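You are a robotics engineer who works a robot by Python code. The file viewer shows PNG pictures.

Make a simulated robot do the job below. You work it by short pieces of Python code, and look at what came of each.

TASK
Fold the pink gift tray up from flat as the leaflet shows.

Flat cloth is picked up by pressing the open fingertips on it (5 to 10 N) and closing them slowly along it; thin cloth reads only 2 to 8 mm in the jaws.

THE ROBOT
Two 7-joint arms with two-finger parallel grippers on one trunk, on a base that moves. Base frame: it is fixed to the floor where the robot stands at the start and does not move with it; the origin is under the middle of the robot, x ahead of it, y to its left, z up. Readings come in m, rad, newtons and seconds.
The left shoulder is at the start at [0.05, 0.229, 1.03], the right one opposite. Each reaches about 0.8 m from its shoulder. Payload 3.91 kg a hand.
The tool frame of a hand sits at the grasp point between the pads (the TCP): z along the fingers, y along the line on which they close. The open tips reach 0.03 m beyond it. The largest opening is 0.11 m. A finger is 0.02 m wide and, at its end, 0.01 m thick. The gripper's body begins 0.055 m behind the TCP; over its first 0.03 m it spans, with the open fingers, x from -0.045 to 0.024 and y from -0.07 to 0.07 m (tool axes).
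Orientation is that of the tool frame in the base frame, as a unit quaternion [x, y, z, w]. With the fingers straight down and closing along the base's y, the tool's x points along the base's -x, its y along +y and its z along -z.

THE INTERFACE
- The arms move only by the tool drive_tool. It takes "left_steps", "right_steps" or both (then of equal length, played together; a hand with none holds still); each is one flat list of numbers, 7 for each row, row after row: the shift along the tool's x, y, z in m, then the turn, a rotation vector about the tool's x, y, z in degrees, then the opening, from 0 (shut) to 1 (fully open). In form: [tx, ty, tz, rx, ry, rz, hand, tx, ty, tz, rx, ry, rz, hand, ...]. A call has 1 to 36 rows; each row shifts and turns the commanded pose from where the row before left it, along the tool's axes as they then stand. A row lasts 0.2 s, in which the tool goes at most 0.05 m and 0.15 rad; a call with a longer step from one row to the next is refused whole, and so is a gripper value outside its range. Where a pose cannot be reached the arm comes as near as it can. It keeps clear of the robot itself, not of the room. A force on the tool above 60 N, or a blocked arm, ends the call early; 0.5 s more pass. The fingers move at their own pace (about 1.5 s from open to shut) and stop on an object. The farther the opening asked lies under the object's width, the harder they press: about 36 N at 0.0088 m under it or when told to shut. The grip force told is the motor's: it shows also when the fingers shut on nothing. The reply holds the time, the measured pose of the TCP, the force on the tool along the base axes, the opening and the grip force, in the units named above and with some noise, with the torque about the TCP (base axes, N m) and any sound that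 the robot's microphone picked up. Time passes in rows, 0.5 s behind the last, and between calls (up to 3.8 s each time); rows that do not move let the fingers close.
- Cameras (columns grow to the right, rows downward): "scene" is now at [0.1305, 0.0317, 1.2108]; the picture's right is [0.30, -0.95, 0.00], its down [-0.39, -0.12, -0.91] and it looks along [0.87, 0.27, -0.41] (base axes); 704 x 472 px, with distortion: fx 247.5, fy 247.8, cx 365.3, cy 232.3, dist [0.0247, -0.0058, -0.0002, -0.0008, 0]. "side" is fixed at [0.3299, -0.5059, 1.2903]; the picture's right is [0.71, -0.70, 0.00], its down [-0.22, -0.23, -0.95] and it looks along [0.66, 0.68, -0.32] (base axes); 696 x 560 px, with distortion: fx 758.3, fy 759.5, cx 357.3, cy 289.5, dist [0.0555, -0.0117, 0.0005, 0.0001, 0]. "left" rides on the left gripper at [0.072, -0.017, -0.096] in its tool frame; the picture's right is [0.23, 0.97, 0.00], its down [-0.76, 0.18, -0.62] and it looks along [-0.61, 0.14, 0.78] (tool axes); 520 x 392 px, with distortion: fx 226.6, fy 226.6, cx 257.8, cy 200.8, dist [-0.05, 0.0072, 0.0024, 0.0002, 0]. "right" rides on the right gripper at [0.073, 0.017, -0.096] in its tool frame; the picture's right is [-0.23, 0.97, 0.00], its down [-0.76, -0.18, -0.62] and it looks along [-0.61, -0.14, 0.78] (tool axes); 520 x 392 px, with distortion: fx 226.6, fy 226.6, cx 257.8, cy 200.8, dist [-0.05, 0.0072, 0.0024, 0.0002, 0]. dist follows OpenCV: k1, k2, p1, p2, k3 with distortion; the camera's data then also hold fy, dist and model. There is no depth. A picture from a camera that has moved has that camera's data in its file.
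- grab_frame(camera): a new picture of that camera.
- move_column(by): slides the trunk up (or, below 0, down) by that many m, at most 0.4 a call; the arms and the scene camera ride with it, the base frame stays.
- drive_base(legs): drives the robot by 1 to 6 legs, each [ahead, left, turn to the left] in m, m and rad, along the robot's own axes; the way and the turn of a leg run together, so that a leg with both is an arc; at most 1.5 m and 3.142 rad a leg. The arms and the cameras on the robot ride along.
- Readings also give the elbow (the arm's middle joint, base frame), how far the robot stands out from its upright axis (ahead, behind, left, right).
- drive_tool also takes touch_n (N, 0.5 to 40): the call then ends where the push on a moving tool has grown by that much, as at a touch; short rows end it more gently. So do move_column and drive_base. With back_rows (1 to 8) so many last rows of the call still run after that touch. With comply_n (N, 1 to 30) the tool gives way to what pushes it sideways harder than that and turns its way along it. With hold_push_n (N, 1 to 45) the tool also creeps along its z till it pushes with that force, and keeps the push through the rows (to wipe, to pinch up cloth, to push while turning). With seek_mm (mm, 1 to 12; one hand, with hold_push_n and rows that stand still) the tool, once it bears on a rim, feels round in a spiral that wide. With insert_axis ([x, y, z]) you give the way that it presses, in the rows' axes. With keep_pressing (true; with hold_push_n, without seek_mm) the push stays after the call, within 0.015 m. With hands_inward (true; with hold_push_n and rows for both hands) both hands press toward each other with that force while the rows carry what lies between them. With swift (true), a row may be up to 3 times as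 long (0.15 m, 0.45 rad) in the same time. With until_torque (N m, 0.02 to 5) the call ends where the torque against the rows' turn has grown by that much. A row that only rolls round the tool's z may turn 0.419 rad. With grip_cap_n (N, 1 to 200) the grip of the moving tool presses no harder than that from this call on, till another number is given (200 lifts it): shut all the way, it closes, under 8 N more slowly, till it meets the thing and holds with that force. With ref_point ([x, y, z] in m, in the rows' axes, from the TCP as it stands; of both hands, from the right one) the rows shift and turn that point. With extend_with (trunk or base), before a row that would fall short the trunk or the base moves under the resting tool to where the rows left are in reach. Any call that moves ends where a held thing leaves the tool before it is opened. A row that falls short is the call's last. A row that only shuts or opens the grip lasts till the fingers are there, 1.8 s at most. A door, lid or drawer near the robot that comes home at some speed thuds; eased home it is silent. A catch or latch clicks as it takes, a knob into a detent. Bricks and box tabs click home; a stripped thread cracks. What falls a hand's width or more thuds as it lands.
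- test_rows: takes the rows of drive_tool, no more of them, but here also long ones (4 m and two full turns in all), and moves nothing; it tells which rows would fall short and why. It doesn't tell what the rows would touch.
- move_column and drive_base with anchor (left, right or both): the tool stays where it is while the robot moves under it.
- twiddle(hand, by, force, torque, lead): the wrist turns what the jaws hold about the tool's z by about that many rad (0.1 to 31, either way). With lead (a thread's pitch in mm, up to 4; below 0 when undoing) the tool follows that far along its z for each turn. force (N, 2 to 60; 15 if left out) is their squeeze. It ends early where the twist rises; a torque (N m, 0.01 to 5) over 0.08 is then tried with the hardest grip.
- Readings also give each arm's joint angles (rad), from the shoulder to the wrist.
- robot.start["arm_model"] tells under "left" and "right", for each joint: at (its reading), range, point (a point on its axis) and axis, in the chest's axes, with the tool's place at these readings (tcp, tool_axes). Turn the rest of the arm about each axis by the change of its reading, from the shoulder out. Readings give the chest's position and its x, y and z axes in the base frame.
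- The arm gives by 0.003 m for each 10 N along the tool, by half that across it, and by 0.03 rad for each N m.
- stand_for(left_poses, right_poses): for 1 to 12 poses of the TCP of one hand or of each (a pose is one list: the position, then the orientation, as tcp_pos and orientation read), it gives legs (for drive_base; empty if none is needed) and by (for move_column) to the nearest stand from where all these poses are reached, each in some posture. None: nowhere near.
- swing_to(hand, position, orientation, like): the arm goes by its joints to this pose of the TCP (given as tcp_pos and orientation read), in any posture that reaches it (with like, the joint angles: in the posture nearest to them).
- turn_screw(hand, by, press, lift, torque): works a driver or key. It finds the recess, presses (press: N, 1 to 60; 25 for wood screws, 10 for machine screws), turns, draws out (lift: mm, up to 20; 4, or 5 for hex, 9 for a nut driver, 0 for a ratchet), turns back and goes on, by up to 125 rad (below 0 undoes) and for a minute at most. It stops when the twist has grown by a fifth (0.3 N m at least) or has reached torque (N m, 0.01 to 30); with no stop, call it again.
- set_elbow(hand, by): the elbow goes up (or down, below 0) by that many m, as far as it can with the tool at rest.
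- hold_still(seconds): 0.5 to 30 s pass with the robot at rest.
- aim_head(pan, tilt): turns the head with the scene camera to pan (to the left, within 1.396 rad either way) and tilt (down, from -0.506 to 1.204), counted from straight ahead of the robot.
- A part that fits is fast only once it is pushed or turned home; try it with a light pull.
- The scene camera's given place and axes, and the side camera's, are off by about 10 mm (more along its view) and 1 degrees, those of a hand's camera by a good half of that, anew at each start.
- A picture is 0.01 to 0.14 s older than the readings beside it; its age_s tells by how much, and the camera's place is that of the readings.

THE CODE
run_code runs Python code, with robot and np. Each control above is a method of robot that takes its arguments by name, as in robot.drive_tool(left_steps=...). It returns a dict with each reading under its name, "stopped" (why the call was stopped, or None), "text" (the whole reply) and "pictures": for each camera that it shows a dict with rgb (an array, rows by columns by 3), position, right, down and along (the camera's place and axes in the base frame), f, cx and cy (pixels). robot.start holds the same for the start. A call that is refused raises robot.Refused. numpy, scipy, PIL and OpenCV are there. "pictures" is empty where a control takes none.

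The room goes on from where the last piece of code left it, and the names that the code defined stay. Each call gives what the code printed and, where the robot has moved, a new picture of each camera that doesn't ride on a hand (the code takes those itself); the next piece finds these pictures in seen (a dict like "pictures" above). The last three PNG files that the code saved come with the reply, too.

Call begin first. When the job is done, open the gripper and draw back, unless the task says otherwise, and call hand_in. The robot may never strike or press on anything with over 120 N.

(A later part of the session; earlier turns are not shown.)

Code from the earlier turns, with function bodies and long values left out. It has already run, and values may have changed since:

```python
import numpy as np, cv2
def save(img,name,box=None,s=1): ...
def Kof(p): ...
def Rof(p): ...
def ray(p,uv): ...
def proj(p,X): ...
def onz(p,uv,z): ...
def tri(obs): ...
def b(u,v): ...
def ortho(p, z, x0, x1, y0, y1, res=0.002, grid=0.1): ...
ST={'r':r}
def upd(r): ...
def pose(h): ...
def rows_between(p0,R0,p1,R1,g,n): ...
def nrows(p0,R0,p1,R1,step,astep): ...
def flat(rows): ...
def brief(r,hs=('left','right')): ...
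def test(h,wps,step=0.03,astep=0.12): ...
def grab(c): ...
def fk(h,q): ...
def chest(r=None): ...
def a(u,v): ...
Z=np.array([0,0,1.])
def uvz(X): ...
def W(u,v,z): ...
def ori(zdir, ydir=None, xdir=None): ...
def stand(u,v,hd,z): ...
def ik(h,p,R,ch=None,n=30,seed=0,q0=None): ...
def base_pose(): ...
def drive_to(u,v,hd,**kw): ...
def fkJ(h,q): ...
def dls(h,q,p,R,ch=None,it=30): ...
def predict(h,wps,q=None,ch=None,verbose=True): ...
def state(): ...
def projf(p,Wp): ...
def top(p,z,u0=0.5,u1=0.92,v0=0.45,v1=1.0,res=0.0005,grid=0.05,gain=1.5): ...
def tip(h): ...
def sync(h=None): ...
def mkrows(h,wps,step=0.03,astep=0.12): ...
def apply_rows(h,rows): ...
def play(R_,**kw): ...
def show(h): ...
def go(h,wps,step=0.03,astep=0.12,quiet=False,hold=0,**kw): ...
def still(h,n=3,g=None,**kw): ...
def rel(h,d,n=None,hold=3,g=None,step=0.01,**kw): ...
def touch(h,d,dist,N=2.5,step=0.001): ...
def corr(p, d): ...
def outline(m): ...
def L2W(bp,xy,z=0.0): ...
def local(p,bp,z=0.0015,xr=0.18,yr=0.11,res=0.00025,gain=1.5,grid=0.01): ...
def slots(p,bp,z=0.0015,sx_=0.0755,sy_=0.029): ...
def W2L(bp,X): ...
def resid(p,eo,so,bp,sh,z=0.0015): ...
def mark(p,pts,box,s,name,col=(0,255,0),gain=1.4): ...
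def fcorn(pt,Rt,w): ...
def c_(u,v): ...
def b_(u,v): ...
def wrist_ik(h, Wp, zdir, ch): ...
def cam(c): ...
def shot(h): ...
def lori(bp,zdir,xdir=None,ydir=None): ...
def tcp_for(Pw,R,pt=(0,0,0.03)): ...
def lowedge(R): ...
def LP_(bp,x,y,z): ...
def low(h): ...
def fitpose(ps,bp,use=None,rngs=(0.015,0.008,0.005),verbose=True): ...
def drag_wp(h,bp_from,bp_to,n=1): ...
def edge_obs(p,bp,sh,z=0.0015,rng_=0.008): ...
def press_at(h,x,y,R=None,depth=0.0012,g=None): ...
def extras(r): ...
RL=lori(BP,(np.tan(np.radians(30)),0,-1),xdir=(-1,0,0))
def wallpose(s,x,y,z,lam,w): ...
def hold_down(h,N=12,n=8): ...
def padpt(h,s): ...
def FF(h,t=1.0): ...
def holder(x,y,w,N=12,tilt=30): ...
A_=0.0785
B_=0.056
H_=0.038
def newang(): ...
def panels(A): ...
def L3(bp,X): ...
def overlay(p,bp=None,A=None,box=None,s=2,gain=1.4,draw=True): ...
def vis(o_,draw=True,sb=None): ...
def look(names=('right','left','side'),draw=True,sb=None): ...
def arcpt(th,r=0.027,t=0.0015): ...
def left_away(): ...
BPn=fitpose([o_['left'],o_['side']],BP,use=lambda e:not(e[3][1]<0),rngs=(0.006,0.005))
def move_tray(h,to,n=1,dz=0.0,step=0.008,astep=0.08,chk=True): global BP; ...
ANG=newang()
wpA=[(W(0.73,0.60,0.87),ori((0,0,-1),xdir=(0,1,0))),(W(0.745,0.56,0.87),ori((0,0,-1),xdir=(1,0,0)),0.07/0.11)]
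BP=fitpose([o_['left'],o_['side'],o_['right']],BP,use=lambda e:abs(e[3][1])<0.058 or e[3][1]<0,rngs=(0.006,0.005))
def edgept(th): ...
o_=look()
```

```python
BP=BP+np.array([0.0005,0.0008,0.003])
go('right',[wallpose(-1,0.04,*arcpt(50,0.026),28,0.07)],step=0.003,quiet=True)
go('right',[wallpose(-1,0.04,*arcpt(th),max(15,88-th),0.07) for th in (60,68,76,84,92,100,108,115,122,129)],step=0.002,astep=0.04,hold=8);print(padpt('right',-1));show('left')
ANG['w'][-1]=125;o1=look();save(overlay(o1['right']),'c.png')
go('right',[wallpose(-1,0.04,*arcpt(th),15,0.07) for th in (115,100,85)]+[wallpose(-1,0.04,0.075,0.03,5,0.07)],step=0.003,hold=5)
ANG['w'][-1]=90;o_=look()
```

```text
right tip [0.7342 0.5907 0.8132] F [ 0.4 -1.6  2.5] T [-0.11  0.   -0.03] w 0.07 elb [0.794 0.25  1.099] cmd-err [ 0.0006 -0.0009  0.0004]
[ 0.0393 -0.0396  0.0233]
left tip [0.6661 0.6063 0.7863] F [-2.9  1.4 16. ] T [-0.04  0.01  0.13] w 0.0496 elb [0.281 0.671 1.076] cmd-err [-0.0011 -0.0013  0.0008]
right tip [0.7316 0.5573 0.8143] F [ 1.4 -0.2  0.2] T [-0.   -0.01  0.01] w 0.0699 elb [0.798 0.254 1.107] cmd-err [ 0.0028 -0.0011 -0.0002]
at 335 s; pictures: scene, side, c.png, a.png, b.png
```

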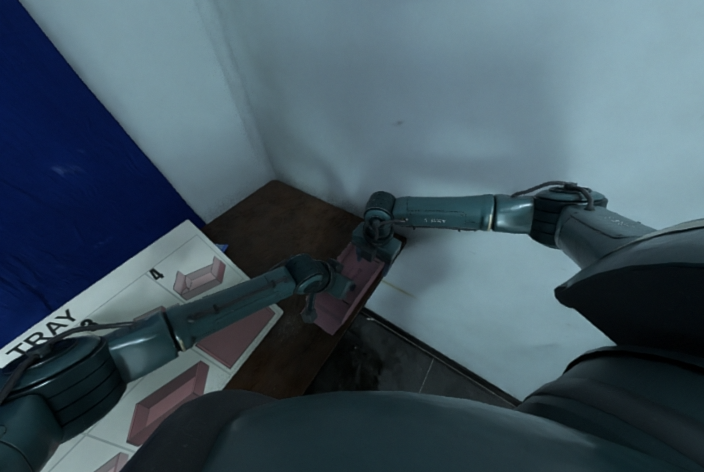

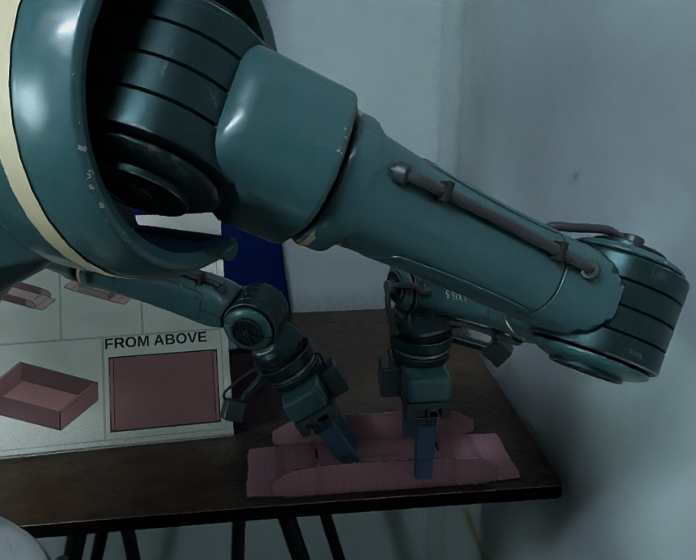

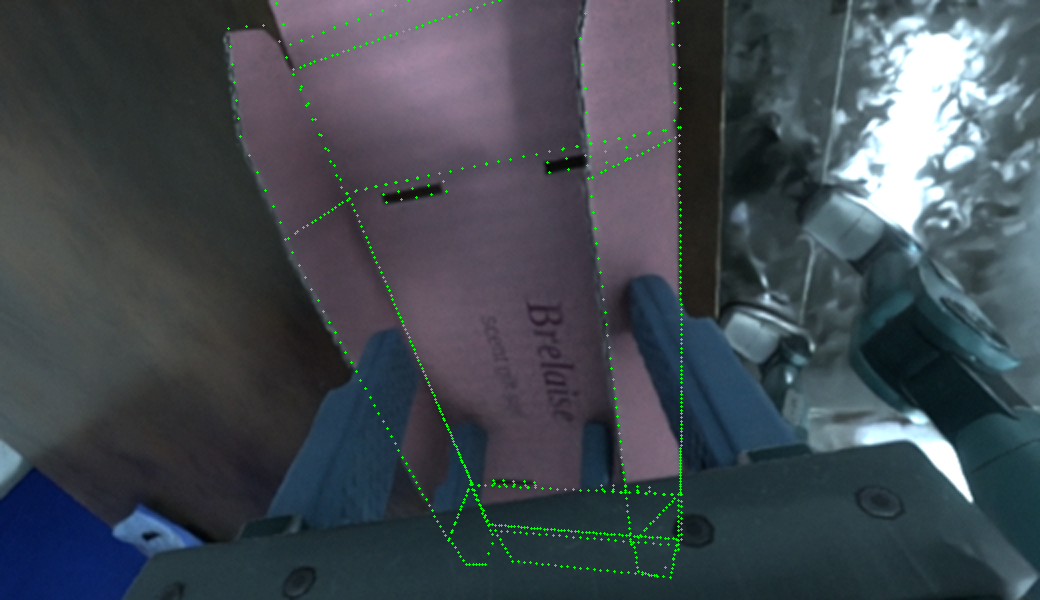

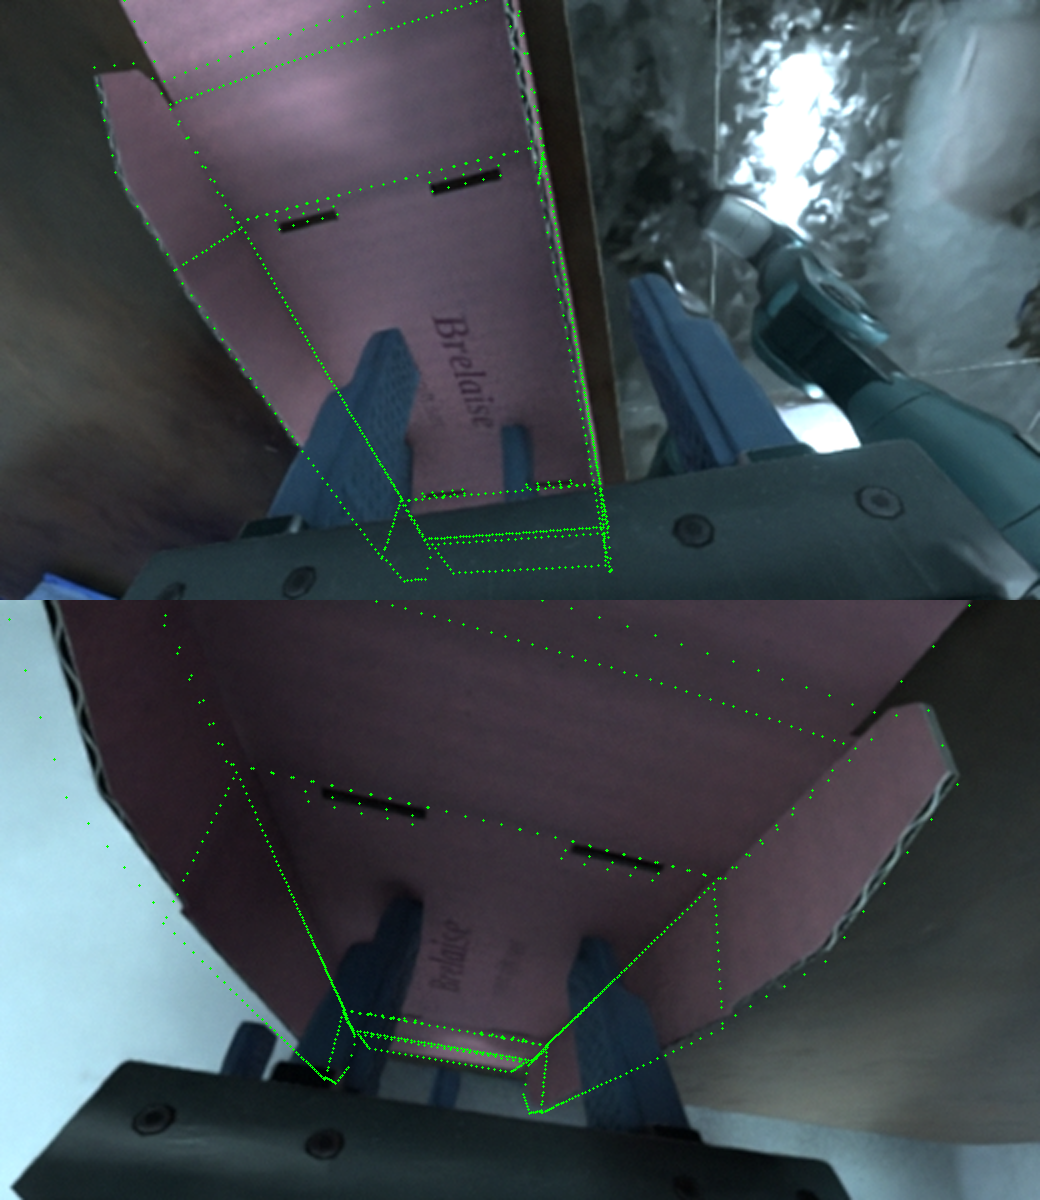

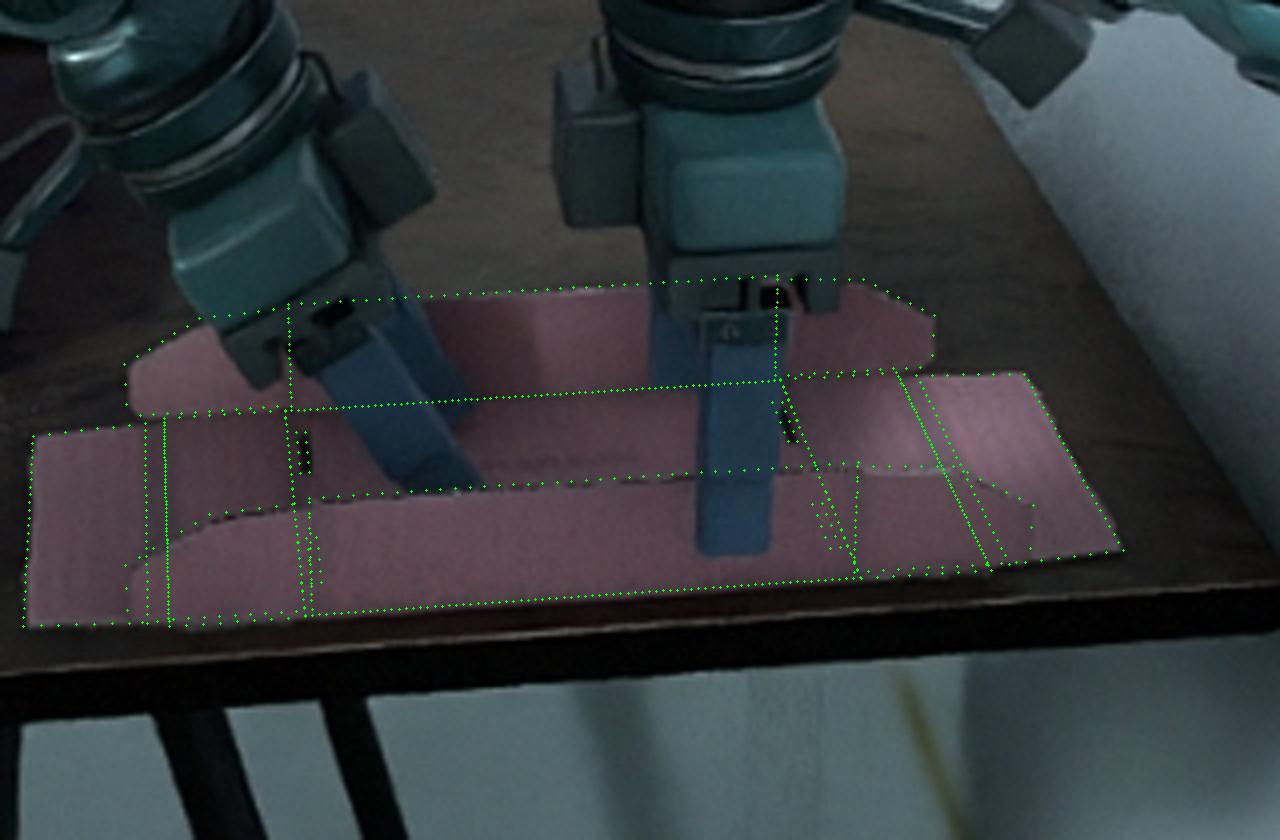

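```python
def earpt(sx,s,ph,rc=0.032,gap=0.001):
    a_=np.radians(ph);d=np.array([sx*np.cos(a_),-s*np.sin(a_)]);n=np.array([sx*np.sin(a_),s*np.cos(a_)])
    return np.array([sx*A_,s*B_])+rc*d+(0.01*(abs(np.sin(a_))+abs(np.cos(a_)))+gap)*n
def earpose(sx,s,ph,R,z=0.012,**k): return (tcp_for(LP_(BP,*earpt(sx,s,ph,**k),z),R),R,0.0)
Re=lori(BP,(0,0,-1),xdir=(0,1,0))
rel('right',(0,0,0.035),hold=0,step=0.02)
wp=[(tcp_for(LP_(BP,0.07,-0.06,0.06),Re),Re,0.0),earpose(1,-1,0,Re,z=0.06,gap=0.007)]
predict('right',wp);go('right',wp,hold=3)
go('right',[earpose(1,-1,0,Re,gap=0.007)],step=0.012,hold=1)
go('right',[earpose(1,-1,ph,Re) for ph in (0,15,30,45,60,75,90)],step=0.004,hold=5)
ANG['e'][1,-1]=90;o1=look();save(overlay(o1['right']),'c.png')
go('right',[earpose(1,-1,ph,Re) for ph in (100,110,118,124)],step=0.003,hold=6)
ANG['e'][1,-1]=124;o_=look()
```

```text
right tip [0.7331 0.5559 0.8493] F [ 0.2  0.4 -0.1] T [-0.01 -0.02 -0.02] w 0.0699 elb [0.804 0.252 1.12 ] cmd-err [ 0.0014  0.0003 -0.0002]
right q [ 1.07  0.9  -1.46  1.56 -1.88  1.29  0.13] elbow [0.818 0.236 1.151] wrist [0.804 0.522 1.061] max u 0.818 err 0.0002
right tip [0.8035 0.5233 0.8414] F [0.6 0.4 0.5] T [-0.01 -0.02 -0.02] w 0.0 elb [0.818 0.239 1.149] cmd-err [ 0.0007 -0.001  -0.0003]
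right tip [0.8026 0.5233 0.7921] F [-0.1 -0.2  0.5] T [ 0.    0.01 -0.05] w 0.0 elb [0.812 0.25  1.128] cmd-err [ 0.0017 -0.0009  0.001 ]
right tip [0.7818 0.5736 0.7919] F [ 1.1  0.6 -0.4] T [-0.02 -0.    0.01] w 0.0 elb [0.797 0.293 1.121] cmd-err [ 0.0022 -0.0019  0.0012]
right tip [0.766  0.5744 0.7939] F [0.3 0.2 1. ] T [-0.02  0.03 -0.01] w 0.0 elb [0.792 0.3   1.121] cmd-err [ 0.0014  0.0004 -0.0008]
at 350 s; pictures: scene, side, c.png, a.png, b.png
```

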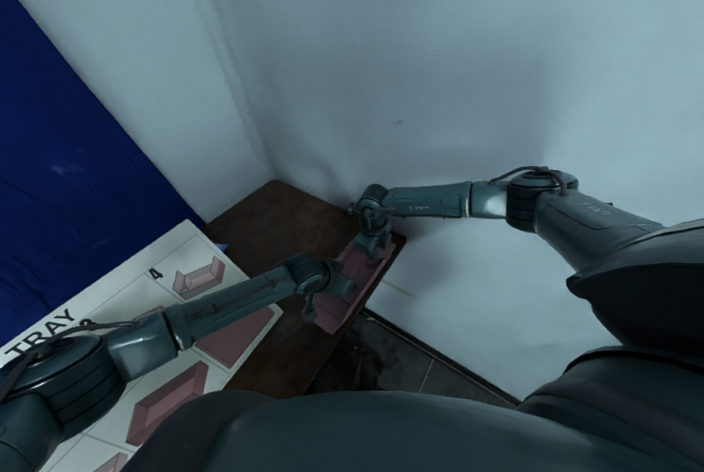

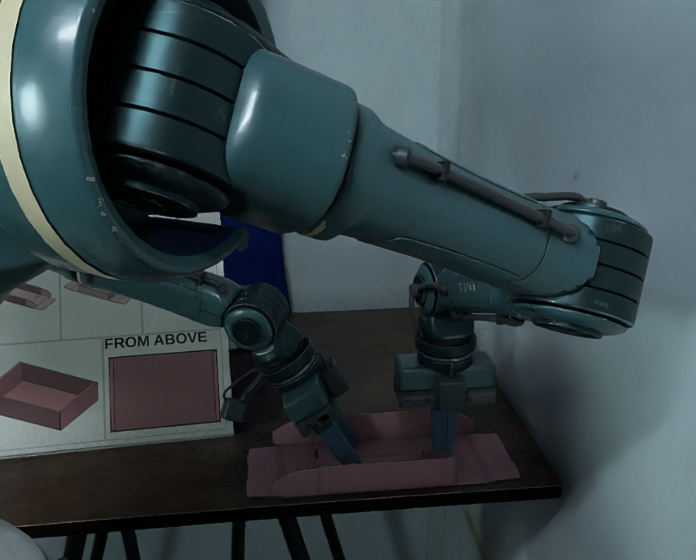

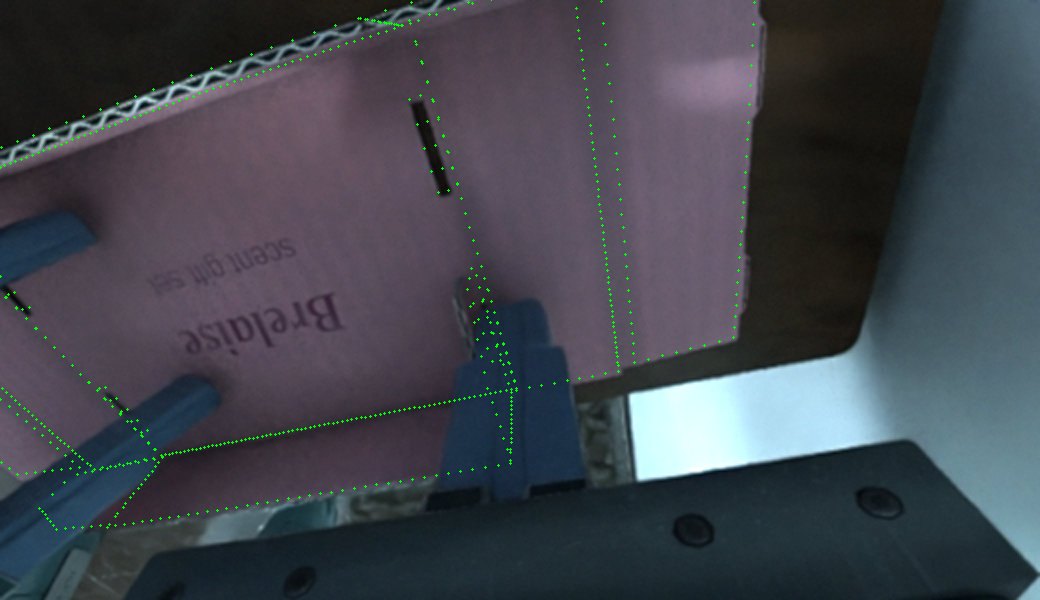

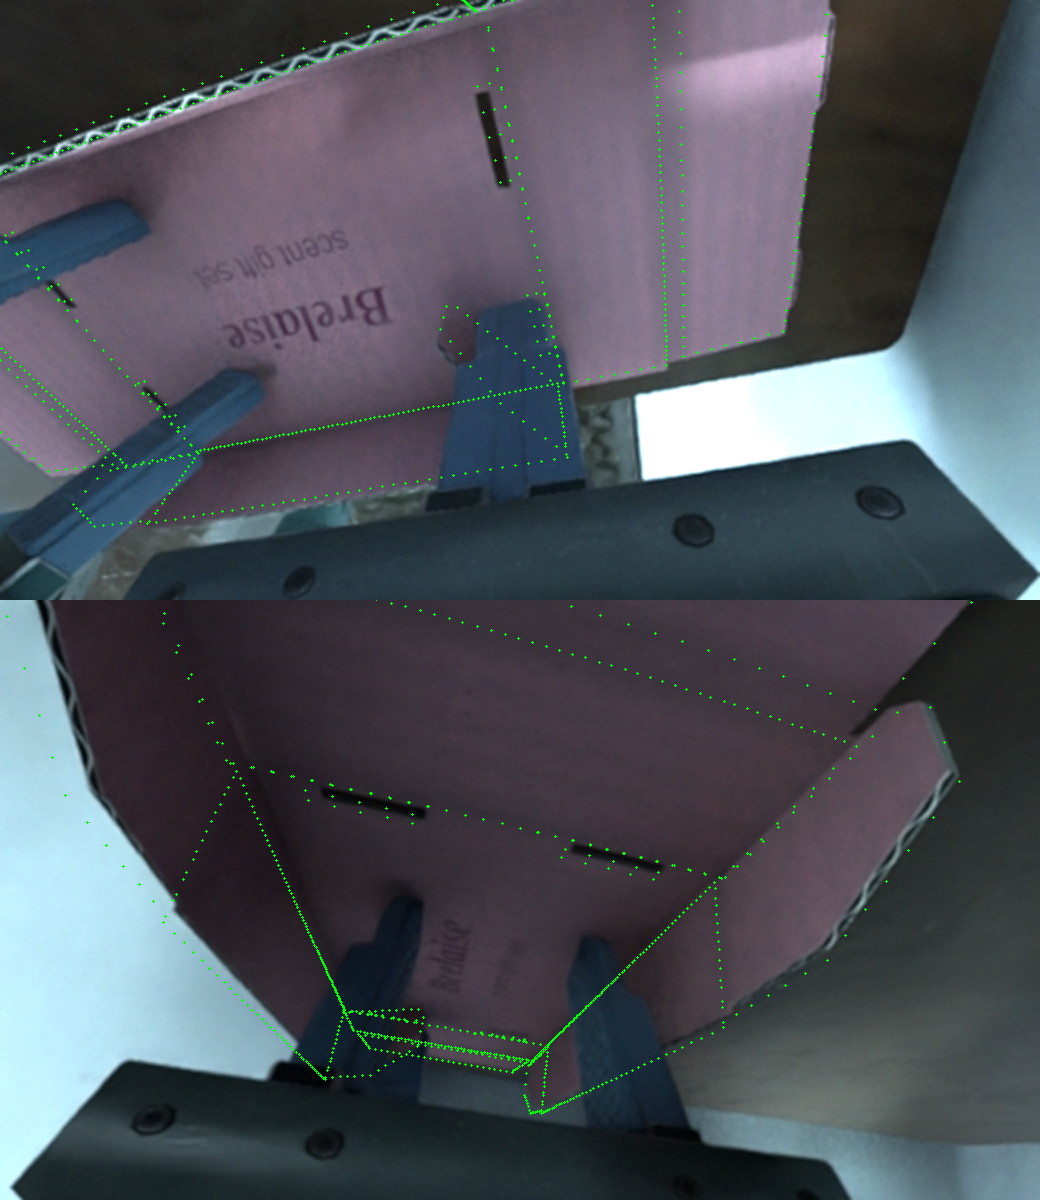

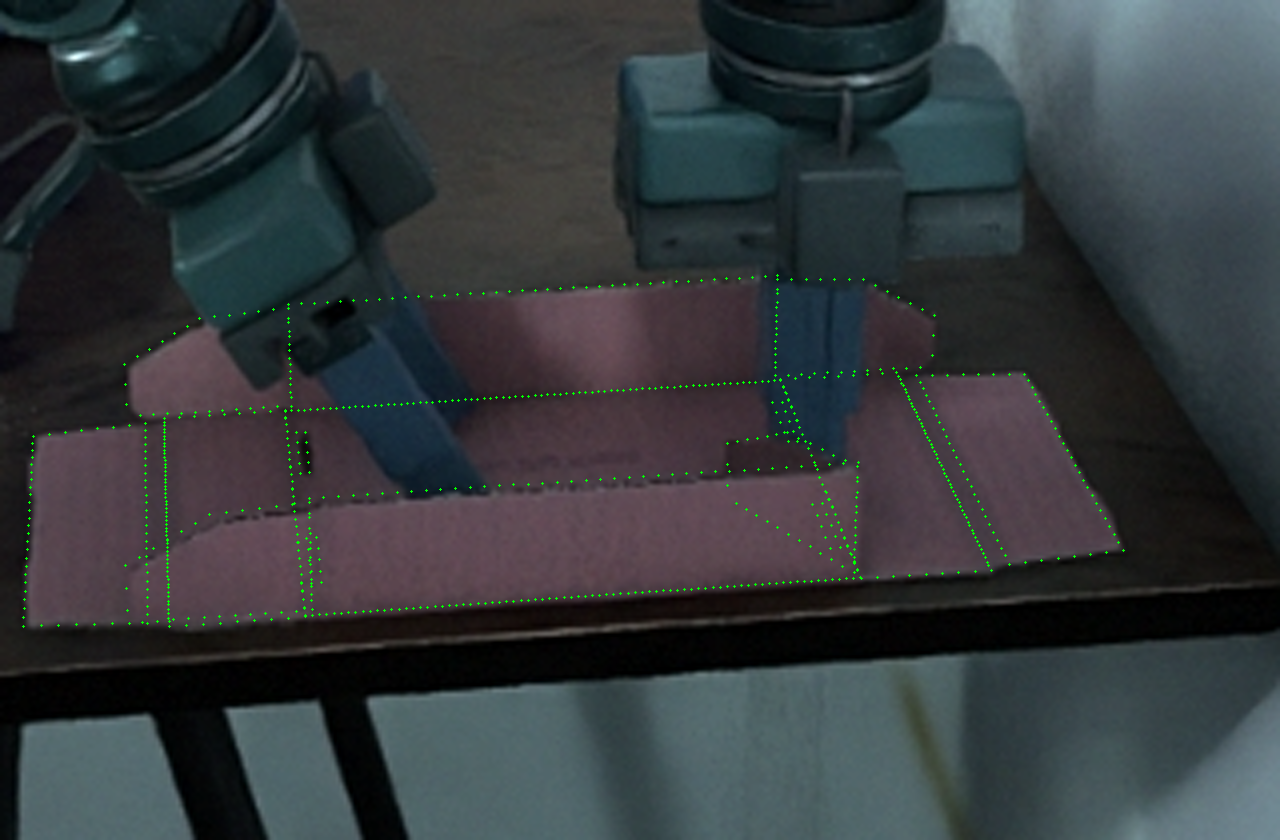

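```python
go('right',[earpose(1,-1,ph,Re) for ph in (110,95,80,65)],step=0.004,hold=2)
go('right',[earpose(1,-1,65,Re,z=0.055)],step=0.015,hold=1)
ANG['e'][1,-1]=90;o1=look();save(overlay(o1['right']),'c.png')
wp=[earpose(1,1,0,Re,z=0.055,gap=0.007)];predict('right',wp);go('right',wp,hold=1)
go('right',[earpose(1,1,0,Re,gap=0.007)],step=0.012,hold=1)
go('right',[earpose(1,1,ph,Re) for ph in (0,15,30,45,60,75,90,100,110,118,122)],step=0.004,hold=6)
go('right',[earpose(1,1,ph,Re) for ph in (110,95,80,65)],step=0.004,hold=2)
go('right',[earpose(1,1,65,Re,z=0.055)],step=0.015,hold=1)
go('right',[(tcp_for(LP_(BP,0.09,-0.04,0.07),Re),Re,0.8)],hold=3)
ANG['e'][1,1]=90;o_=look()
```

```text
right tip [0.7991 0.5629 0.7931] F [ 0.1  0.4 -0.2] T [-0.01 -0.04  0.  ] w 0.0 elb [0.802 0.282 1.123] cmd-err [ 0.0002 -0.0005  0.    ]
right tip [0.7976 0.5627 0.8326] F [ 0.6 -0.1  1.1] T [ 0.02 -0.01 -0.02] w 0.0 elb [0.807 0.277 1.138] cmd-err [ 0.0017 -0.0003  0.0035]
right q [ 1.18  0.39 -1.44  0.84 -1.83  1.31 -0.09] elbow [0.756 0.383 1.137] wrist [0.807 0.668 1.056] max u 0.807 err 0.0001
right tip [0.805  0.6687 0.8345] F [0.2 1.6 0.9] T [ 0.01 -0.    0.  ] w 0.0 elb [0.752 0.386 1.137] cmd-err [ 0.0013 -0.0004  0.0016]
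right tip [0.807  0.6682 0.7914] F [-0.2  0.2 -0.1] T [ 0.    0.   -0.01] w 0.0 elb [0.735 0.398 1.117] cmd-err [-0.0006  0.0001  0.0017]
right tip [0.7686 0.6171 0.7921] F [0.2 0.2 0.7] T [-0.02 -0.02  0.  ] w 0.0 elb [0.776 0.339 1.114] cmd-err [ 0.0006 -0.0002  0.001 ]
right tip [0.7994 0.6293 0.7913] F [ 1.1 -0.4 -0.3] T [-0.03  0.    0.  ] w 0.0 elb [0.77  0.353 1.119] cmd-err [ 0.0009 -0.0008  0.0018]
right tip [0.7982 0.6276 0.8347] F [ 0.7 -0.6  0.7] T [-0.01 -0.02  0.04] w 0.0 elb [0.786 0.34  1.134] cmd-err [0.0021 0.0008 0.0014]
right tip [0.7838 0.5547 0.8483] F [ 0.3  0.7 -0.1] T [ 0.01 -0.    0.  ] w 0.0883 elb [0.814 0.27  1.144] cmd-err [0.0005 0.0009 0.0028]
at 368 s; pictures: scene, side, c.png, a.png, b.png
```

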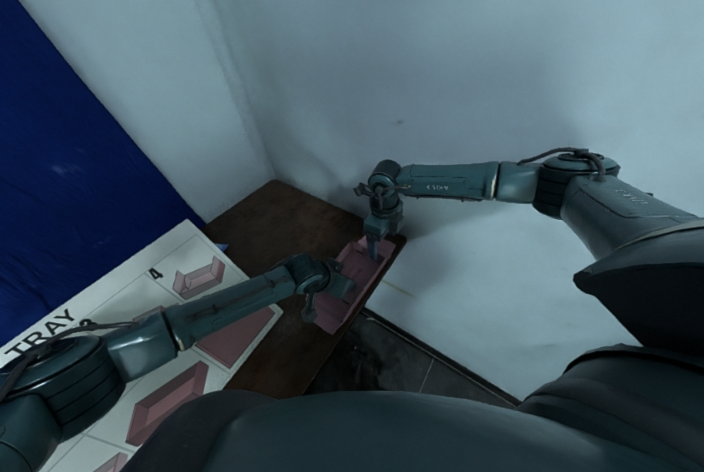

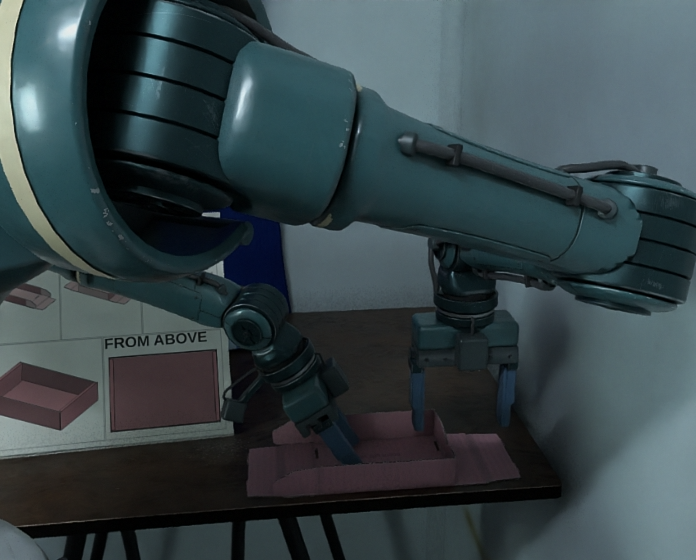

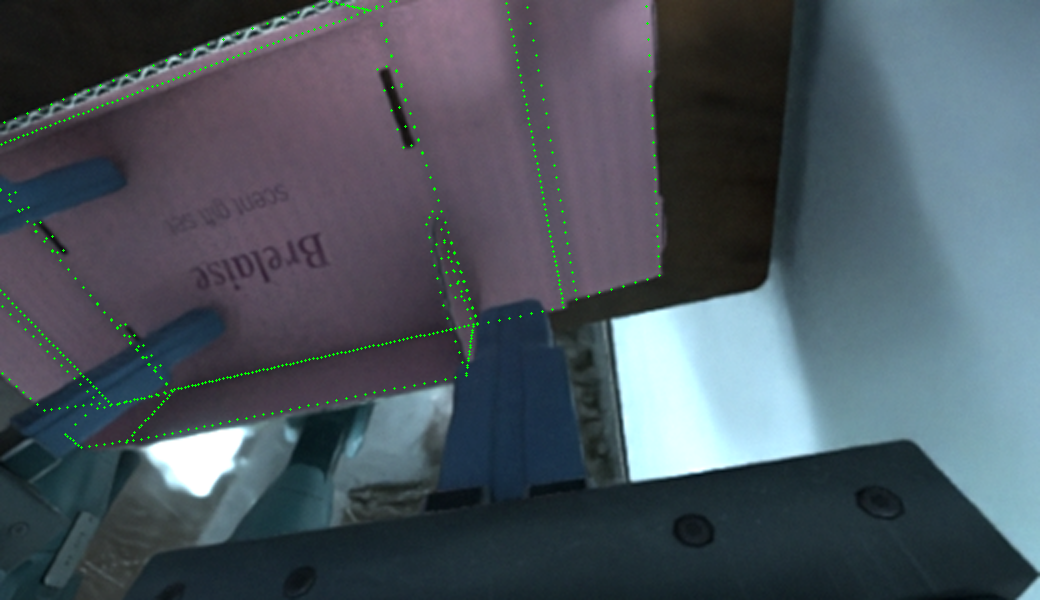

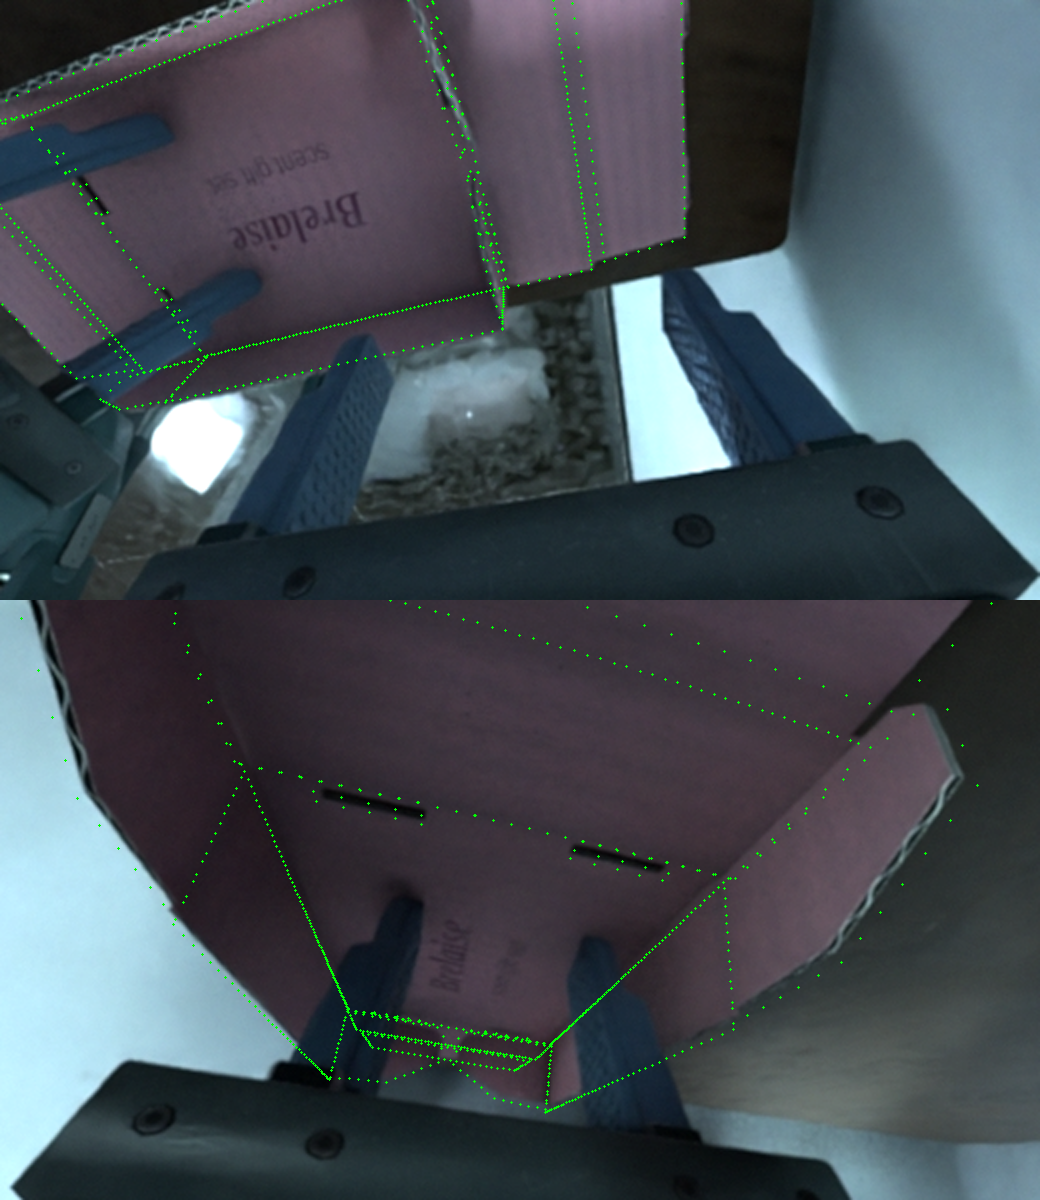

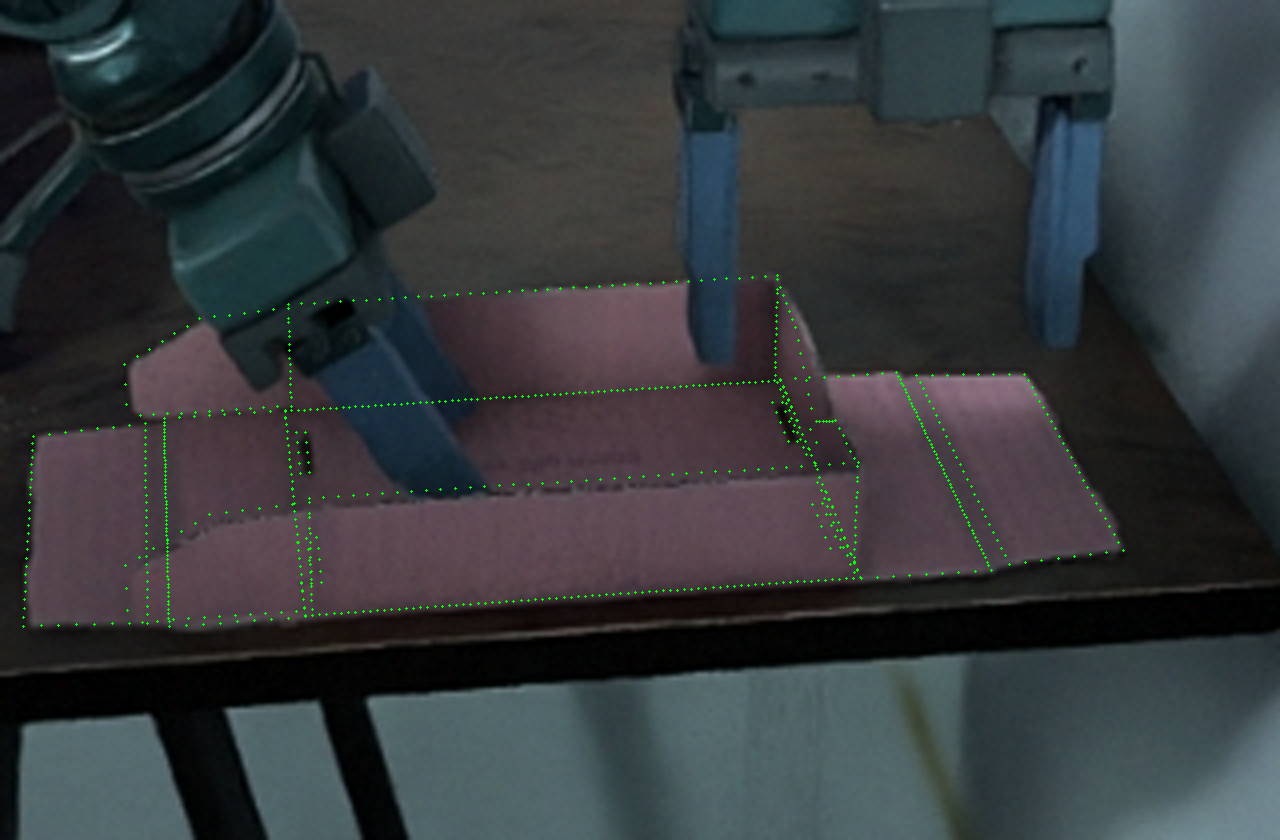

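```python
ANG['e'][1,1]=86
sync('left');rel('left',(-0.003,0,0.012),hold=1,quiet=True);sync('left')
rel('left',(-0.01,0,0.05),hold=0,quiet=True,step=0.02)
Rle=lori(BP,(0,0,-1),xdir=(-1,0,0))
wp=[(tcp_for(LP_(BP,-0.11,-0.03,0.075),Rle),Rle,0.0)];predict('left',wp);go('left',wp,hold=1)
Rrh=lori(BP,(0,0,-1),xdir=(1,0,0))
wp=[(tcp_for(LP_(BP,0.04,0,0.06),Rrh),Rrh,0.06/0.11)];predict('right',wp);go('right',wp,hold=2)
o_=look()
BPn=fitpose([o_['left'],o_['side']],BP,use=lambda e:abs(e[3][1])<0.058,rngs=(0.005,0.004))
wpl=[earpose(-1,-1,0,Rle,z=0.06,gap=0.007),earpose(-1,-1,0,Rle,gap=0.007)]+[earpose(-1,-1,ph,Rle) for ph in (0,45,90,124)]
predict('left',wpl);test('left',wpl)
```

```text
left q [ 1.19 -0.   -1.68  1.41  1.21 -1.41  0.45] elbow [0.312 0.683 1.13 ] wrist [0.585 0.569 1.076] max u 0.585 err 0.0000
left tip [0.5831 0.5678 0.8582] F [ 0.9  1.2 -0.3] T [ 0.   -0.02  0.  ] w 0.0001 elb [0.312 0.683 1.131] cmd-err [ 0.0014  0.0011 -0.0021]
right q [ 1.01  0.64 -1.33  1.47 -2.    1.43  1.83] elbow [0.789 0.305 1.113] wrist [0.735 0.596 1.061] max u 0.812 err 0.0001
right tip [0.7332 0.596  0.8398] F [ 1.2  0.7 -1.4] T [-0.02 -0.02  0.02] w 0.0596 elb [0.785 0.307 1.109] cmd-err [0.0017 0.0005 0.0013]
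blank [0.6948 0.5965] -1.0 deg [(8, 0), (14, 0)] rms 0.68 mm
left q [ 1.09 -0.16 -1.72  1.04  1.18 -1.29  0.27] elbow [0.343 0.641 1.105] wrist [0.622 0.577 1.013] max u 0.622 err 0.0000
every row is in reach
at 375 s; pictures: scene, side, a.png, b.png
```

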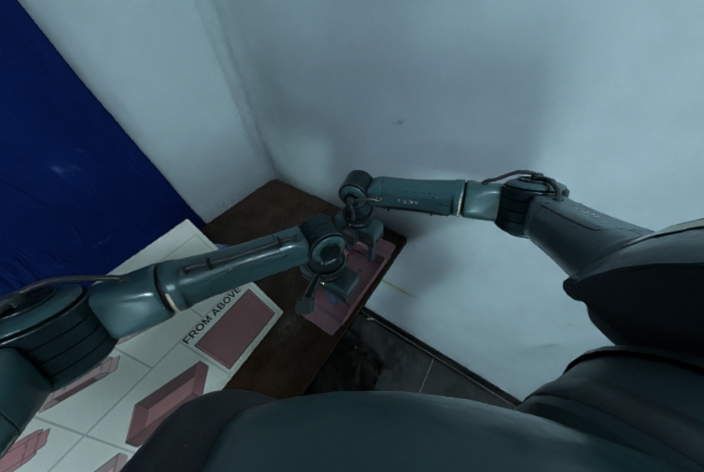

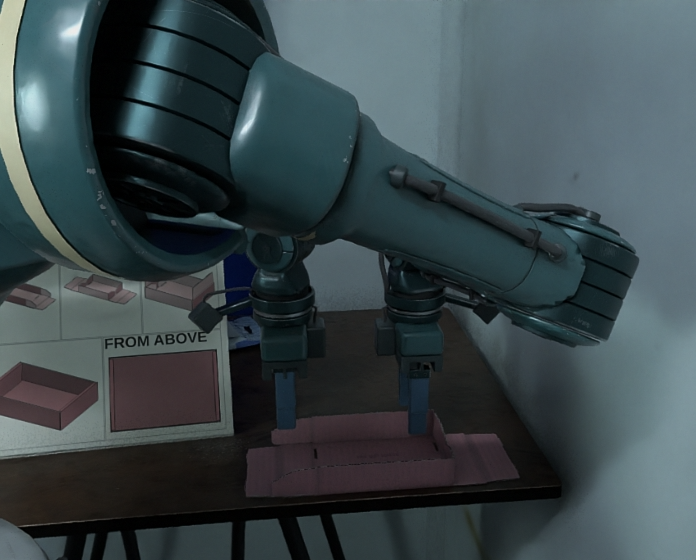

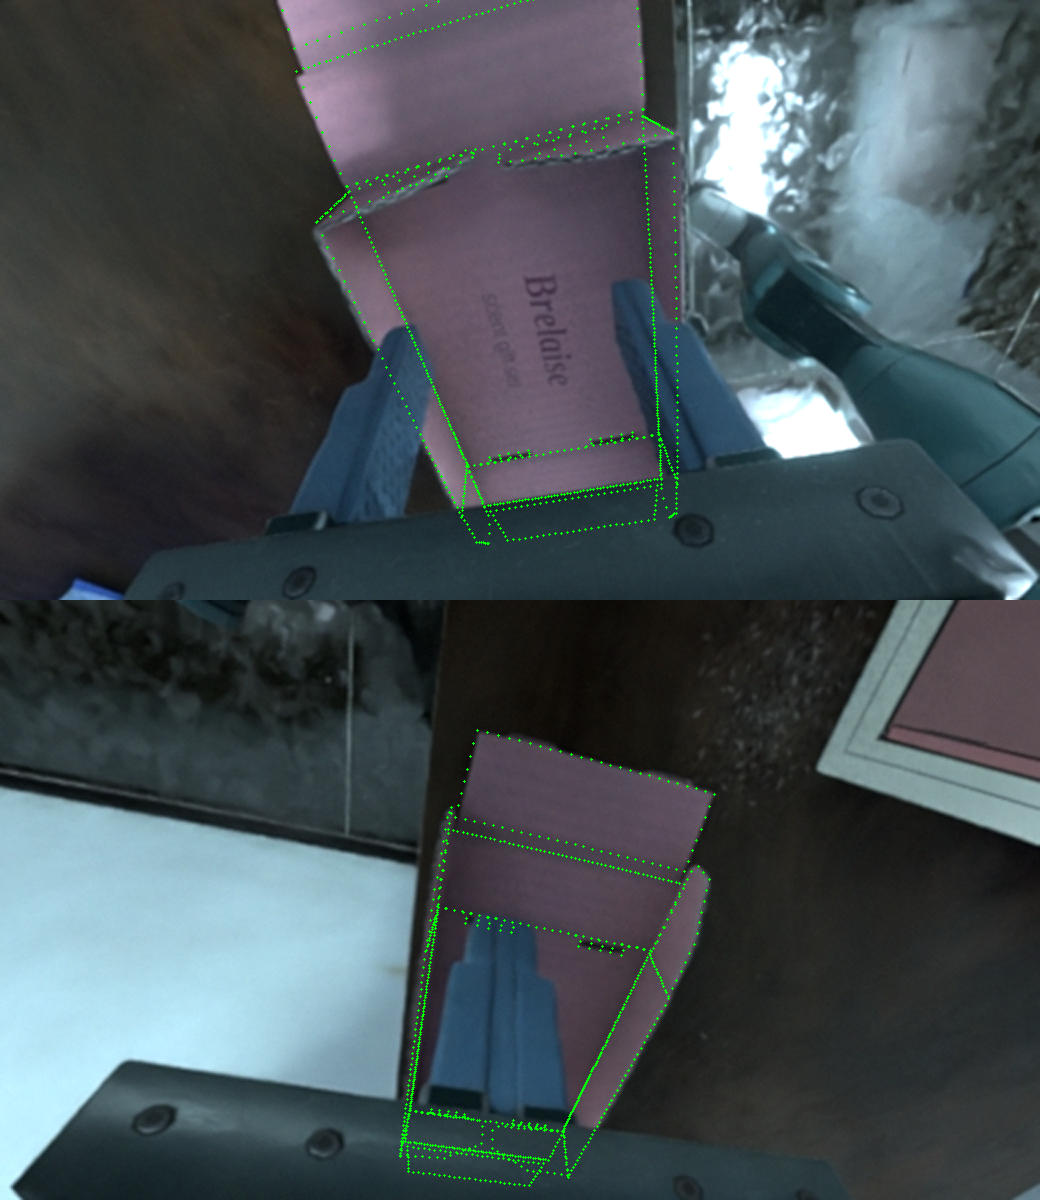

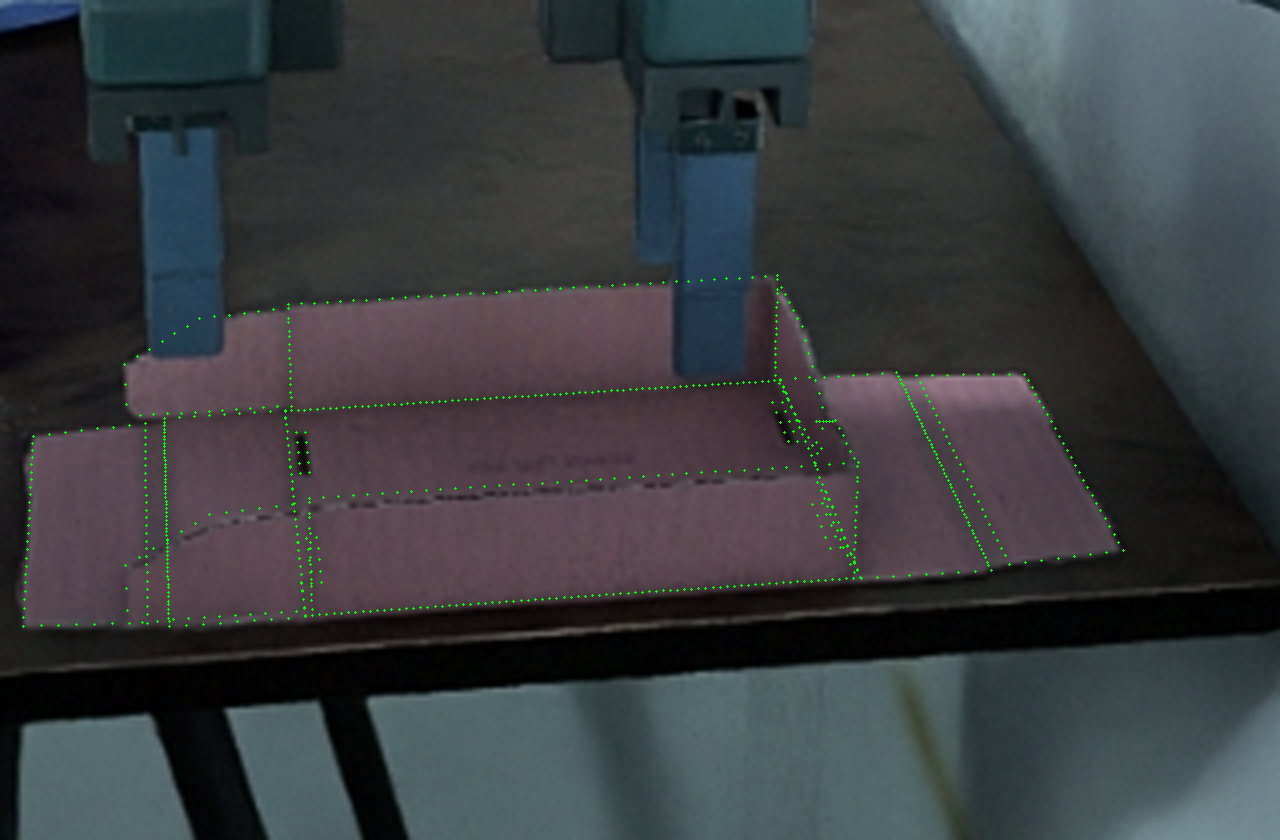

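```python
BP=(BP+BPn)/2;ANG['w'][-1]=87
go('right',[(tcp_for(LP_(BP,0.05,0,0.05),Rrh),Rrh),(tcp_for(LP_(BP,0.05,0,0.007),Rrh),Rrh)],step=0.015,hold=1)
touch('right',(0,0,-1),0.012,N=3);hold_down('right',12,n=10)
def fold_ear(h,sx,s,R,top=124):
    go(h,[earpose(sx,s,0,R,z=0.055,gap=0.008)],hold=1,quiet=True)
    go(h,[earpose(sx,s,0,R,gap=0.008)],step=0.012,hold=1)
    go(h,[earpose(sx,s,ph,R) for ph in (0,15,30,45,60,75,90,100,110,118,top)],step=0.004,hold=8)
    go(h,[earpose(sx,s,ph,R) for ph in (110,95,80,65)],step=0.004,hold=1,quiet=True)
    go(h,[earpose(sx,s,65,R,z=0.055)],step=0.015,hold=1,quiet=True)
fold_ear('left',-1,-1,Rle,125);ANG['e'][-1,-1]=90
o1=look();save(overlay(o1['left']),'c.png')
fold_ear('left',-1,1,Rle,125);ANG['e'][-1,1]=90
go('left',[(tcp_for(LP_(BP,-0.07,0.0,0.07),Rle),Rle,0.9)],hold=3)
o_=look()
```

```text
right tip [0.743  0.5966 0.7858] F [-0.4 -0.5  0.6] T [-0.02 -0.01 -0.01] w 0.0596 elb [0.771 0.305 1.089] cmd-err [ 0.0016 -0.0006  0.0023]
  ! ["stopped in row 8 (right hand): the force on the tool changed by as much as was asked; the commanded pose now lies on the row's line, as far along as the tool got"]
right tip [0.7431 0.5961 0.7821] F [-0.9 -0.8  0.3] T [-0.   -0.01  0.  ] w 0.0596 elb [0.772 0.31  1.09 ] cmd-err [-0.0001 -0.0001  0.    ]
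right tip [0.7432 0.5962 0.7819] F [-0.1 -2.1 11.9] T [-0.11 -0.02  0.01] w 0.0591 elb [0.772 0.309 1.089] cmd-err [0. 0. 0.]
left tip [0.5813 0.5234 0.7954] F [0.4 0.2 0.7] T [-0.01 -0.01  0.  ] w 0.0001 elb [0.323 0.651 1.092] cmd-err [ 0.0017  0.0013 -0.0023]
left tip [0.6203 0.5752 0.7947] F [-0.9 -0.  -0.4] T [-0.02  0.03 -0.02] w 0.0001 elb [0.345 0.637 1.104] cmd-err [ 0.0017  0.0017 -0.0016]
left tip [0.5837 0.6728 0.7927] F [-0.1 -0.1  0.1] T [ 0.02 -0.04  0.04] w 0.0001 elb [0.304 0.679 1.114] cmd-err [ 0.0017 -0.0001  0.0004]
left tip [0.6224 0.6187 0.7941] F [-0.2 -0.4  0.2] T [-0.02  0.01 -0.02] w 0.0001 elb [0.339 0.646 1.105] cmd-err [ 0.0004  0.0006 -0.001 ]
left tip [0.6238 0.5974 0.852 ] F [-0.1 -0.2 -0.2] T [-0.03 -0.01 -0.01] w 0.0992 elb [0.338 0.66  1.134] cmd-err [ 0.001   0.0008 -0.0009]
at 410 s; pictures: scene, side, c.png, a.png, b.png
```

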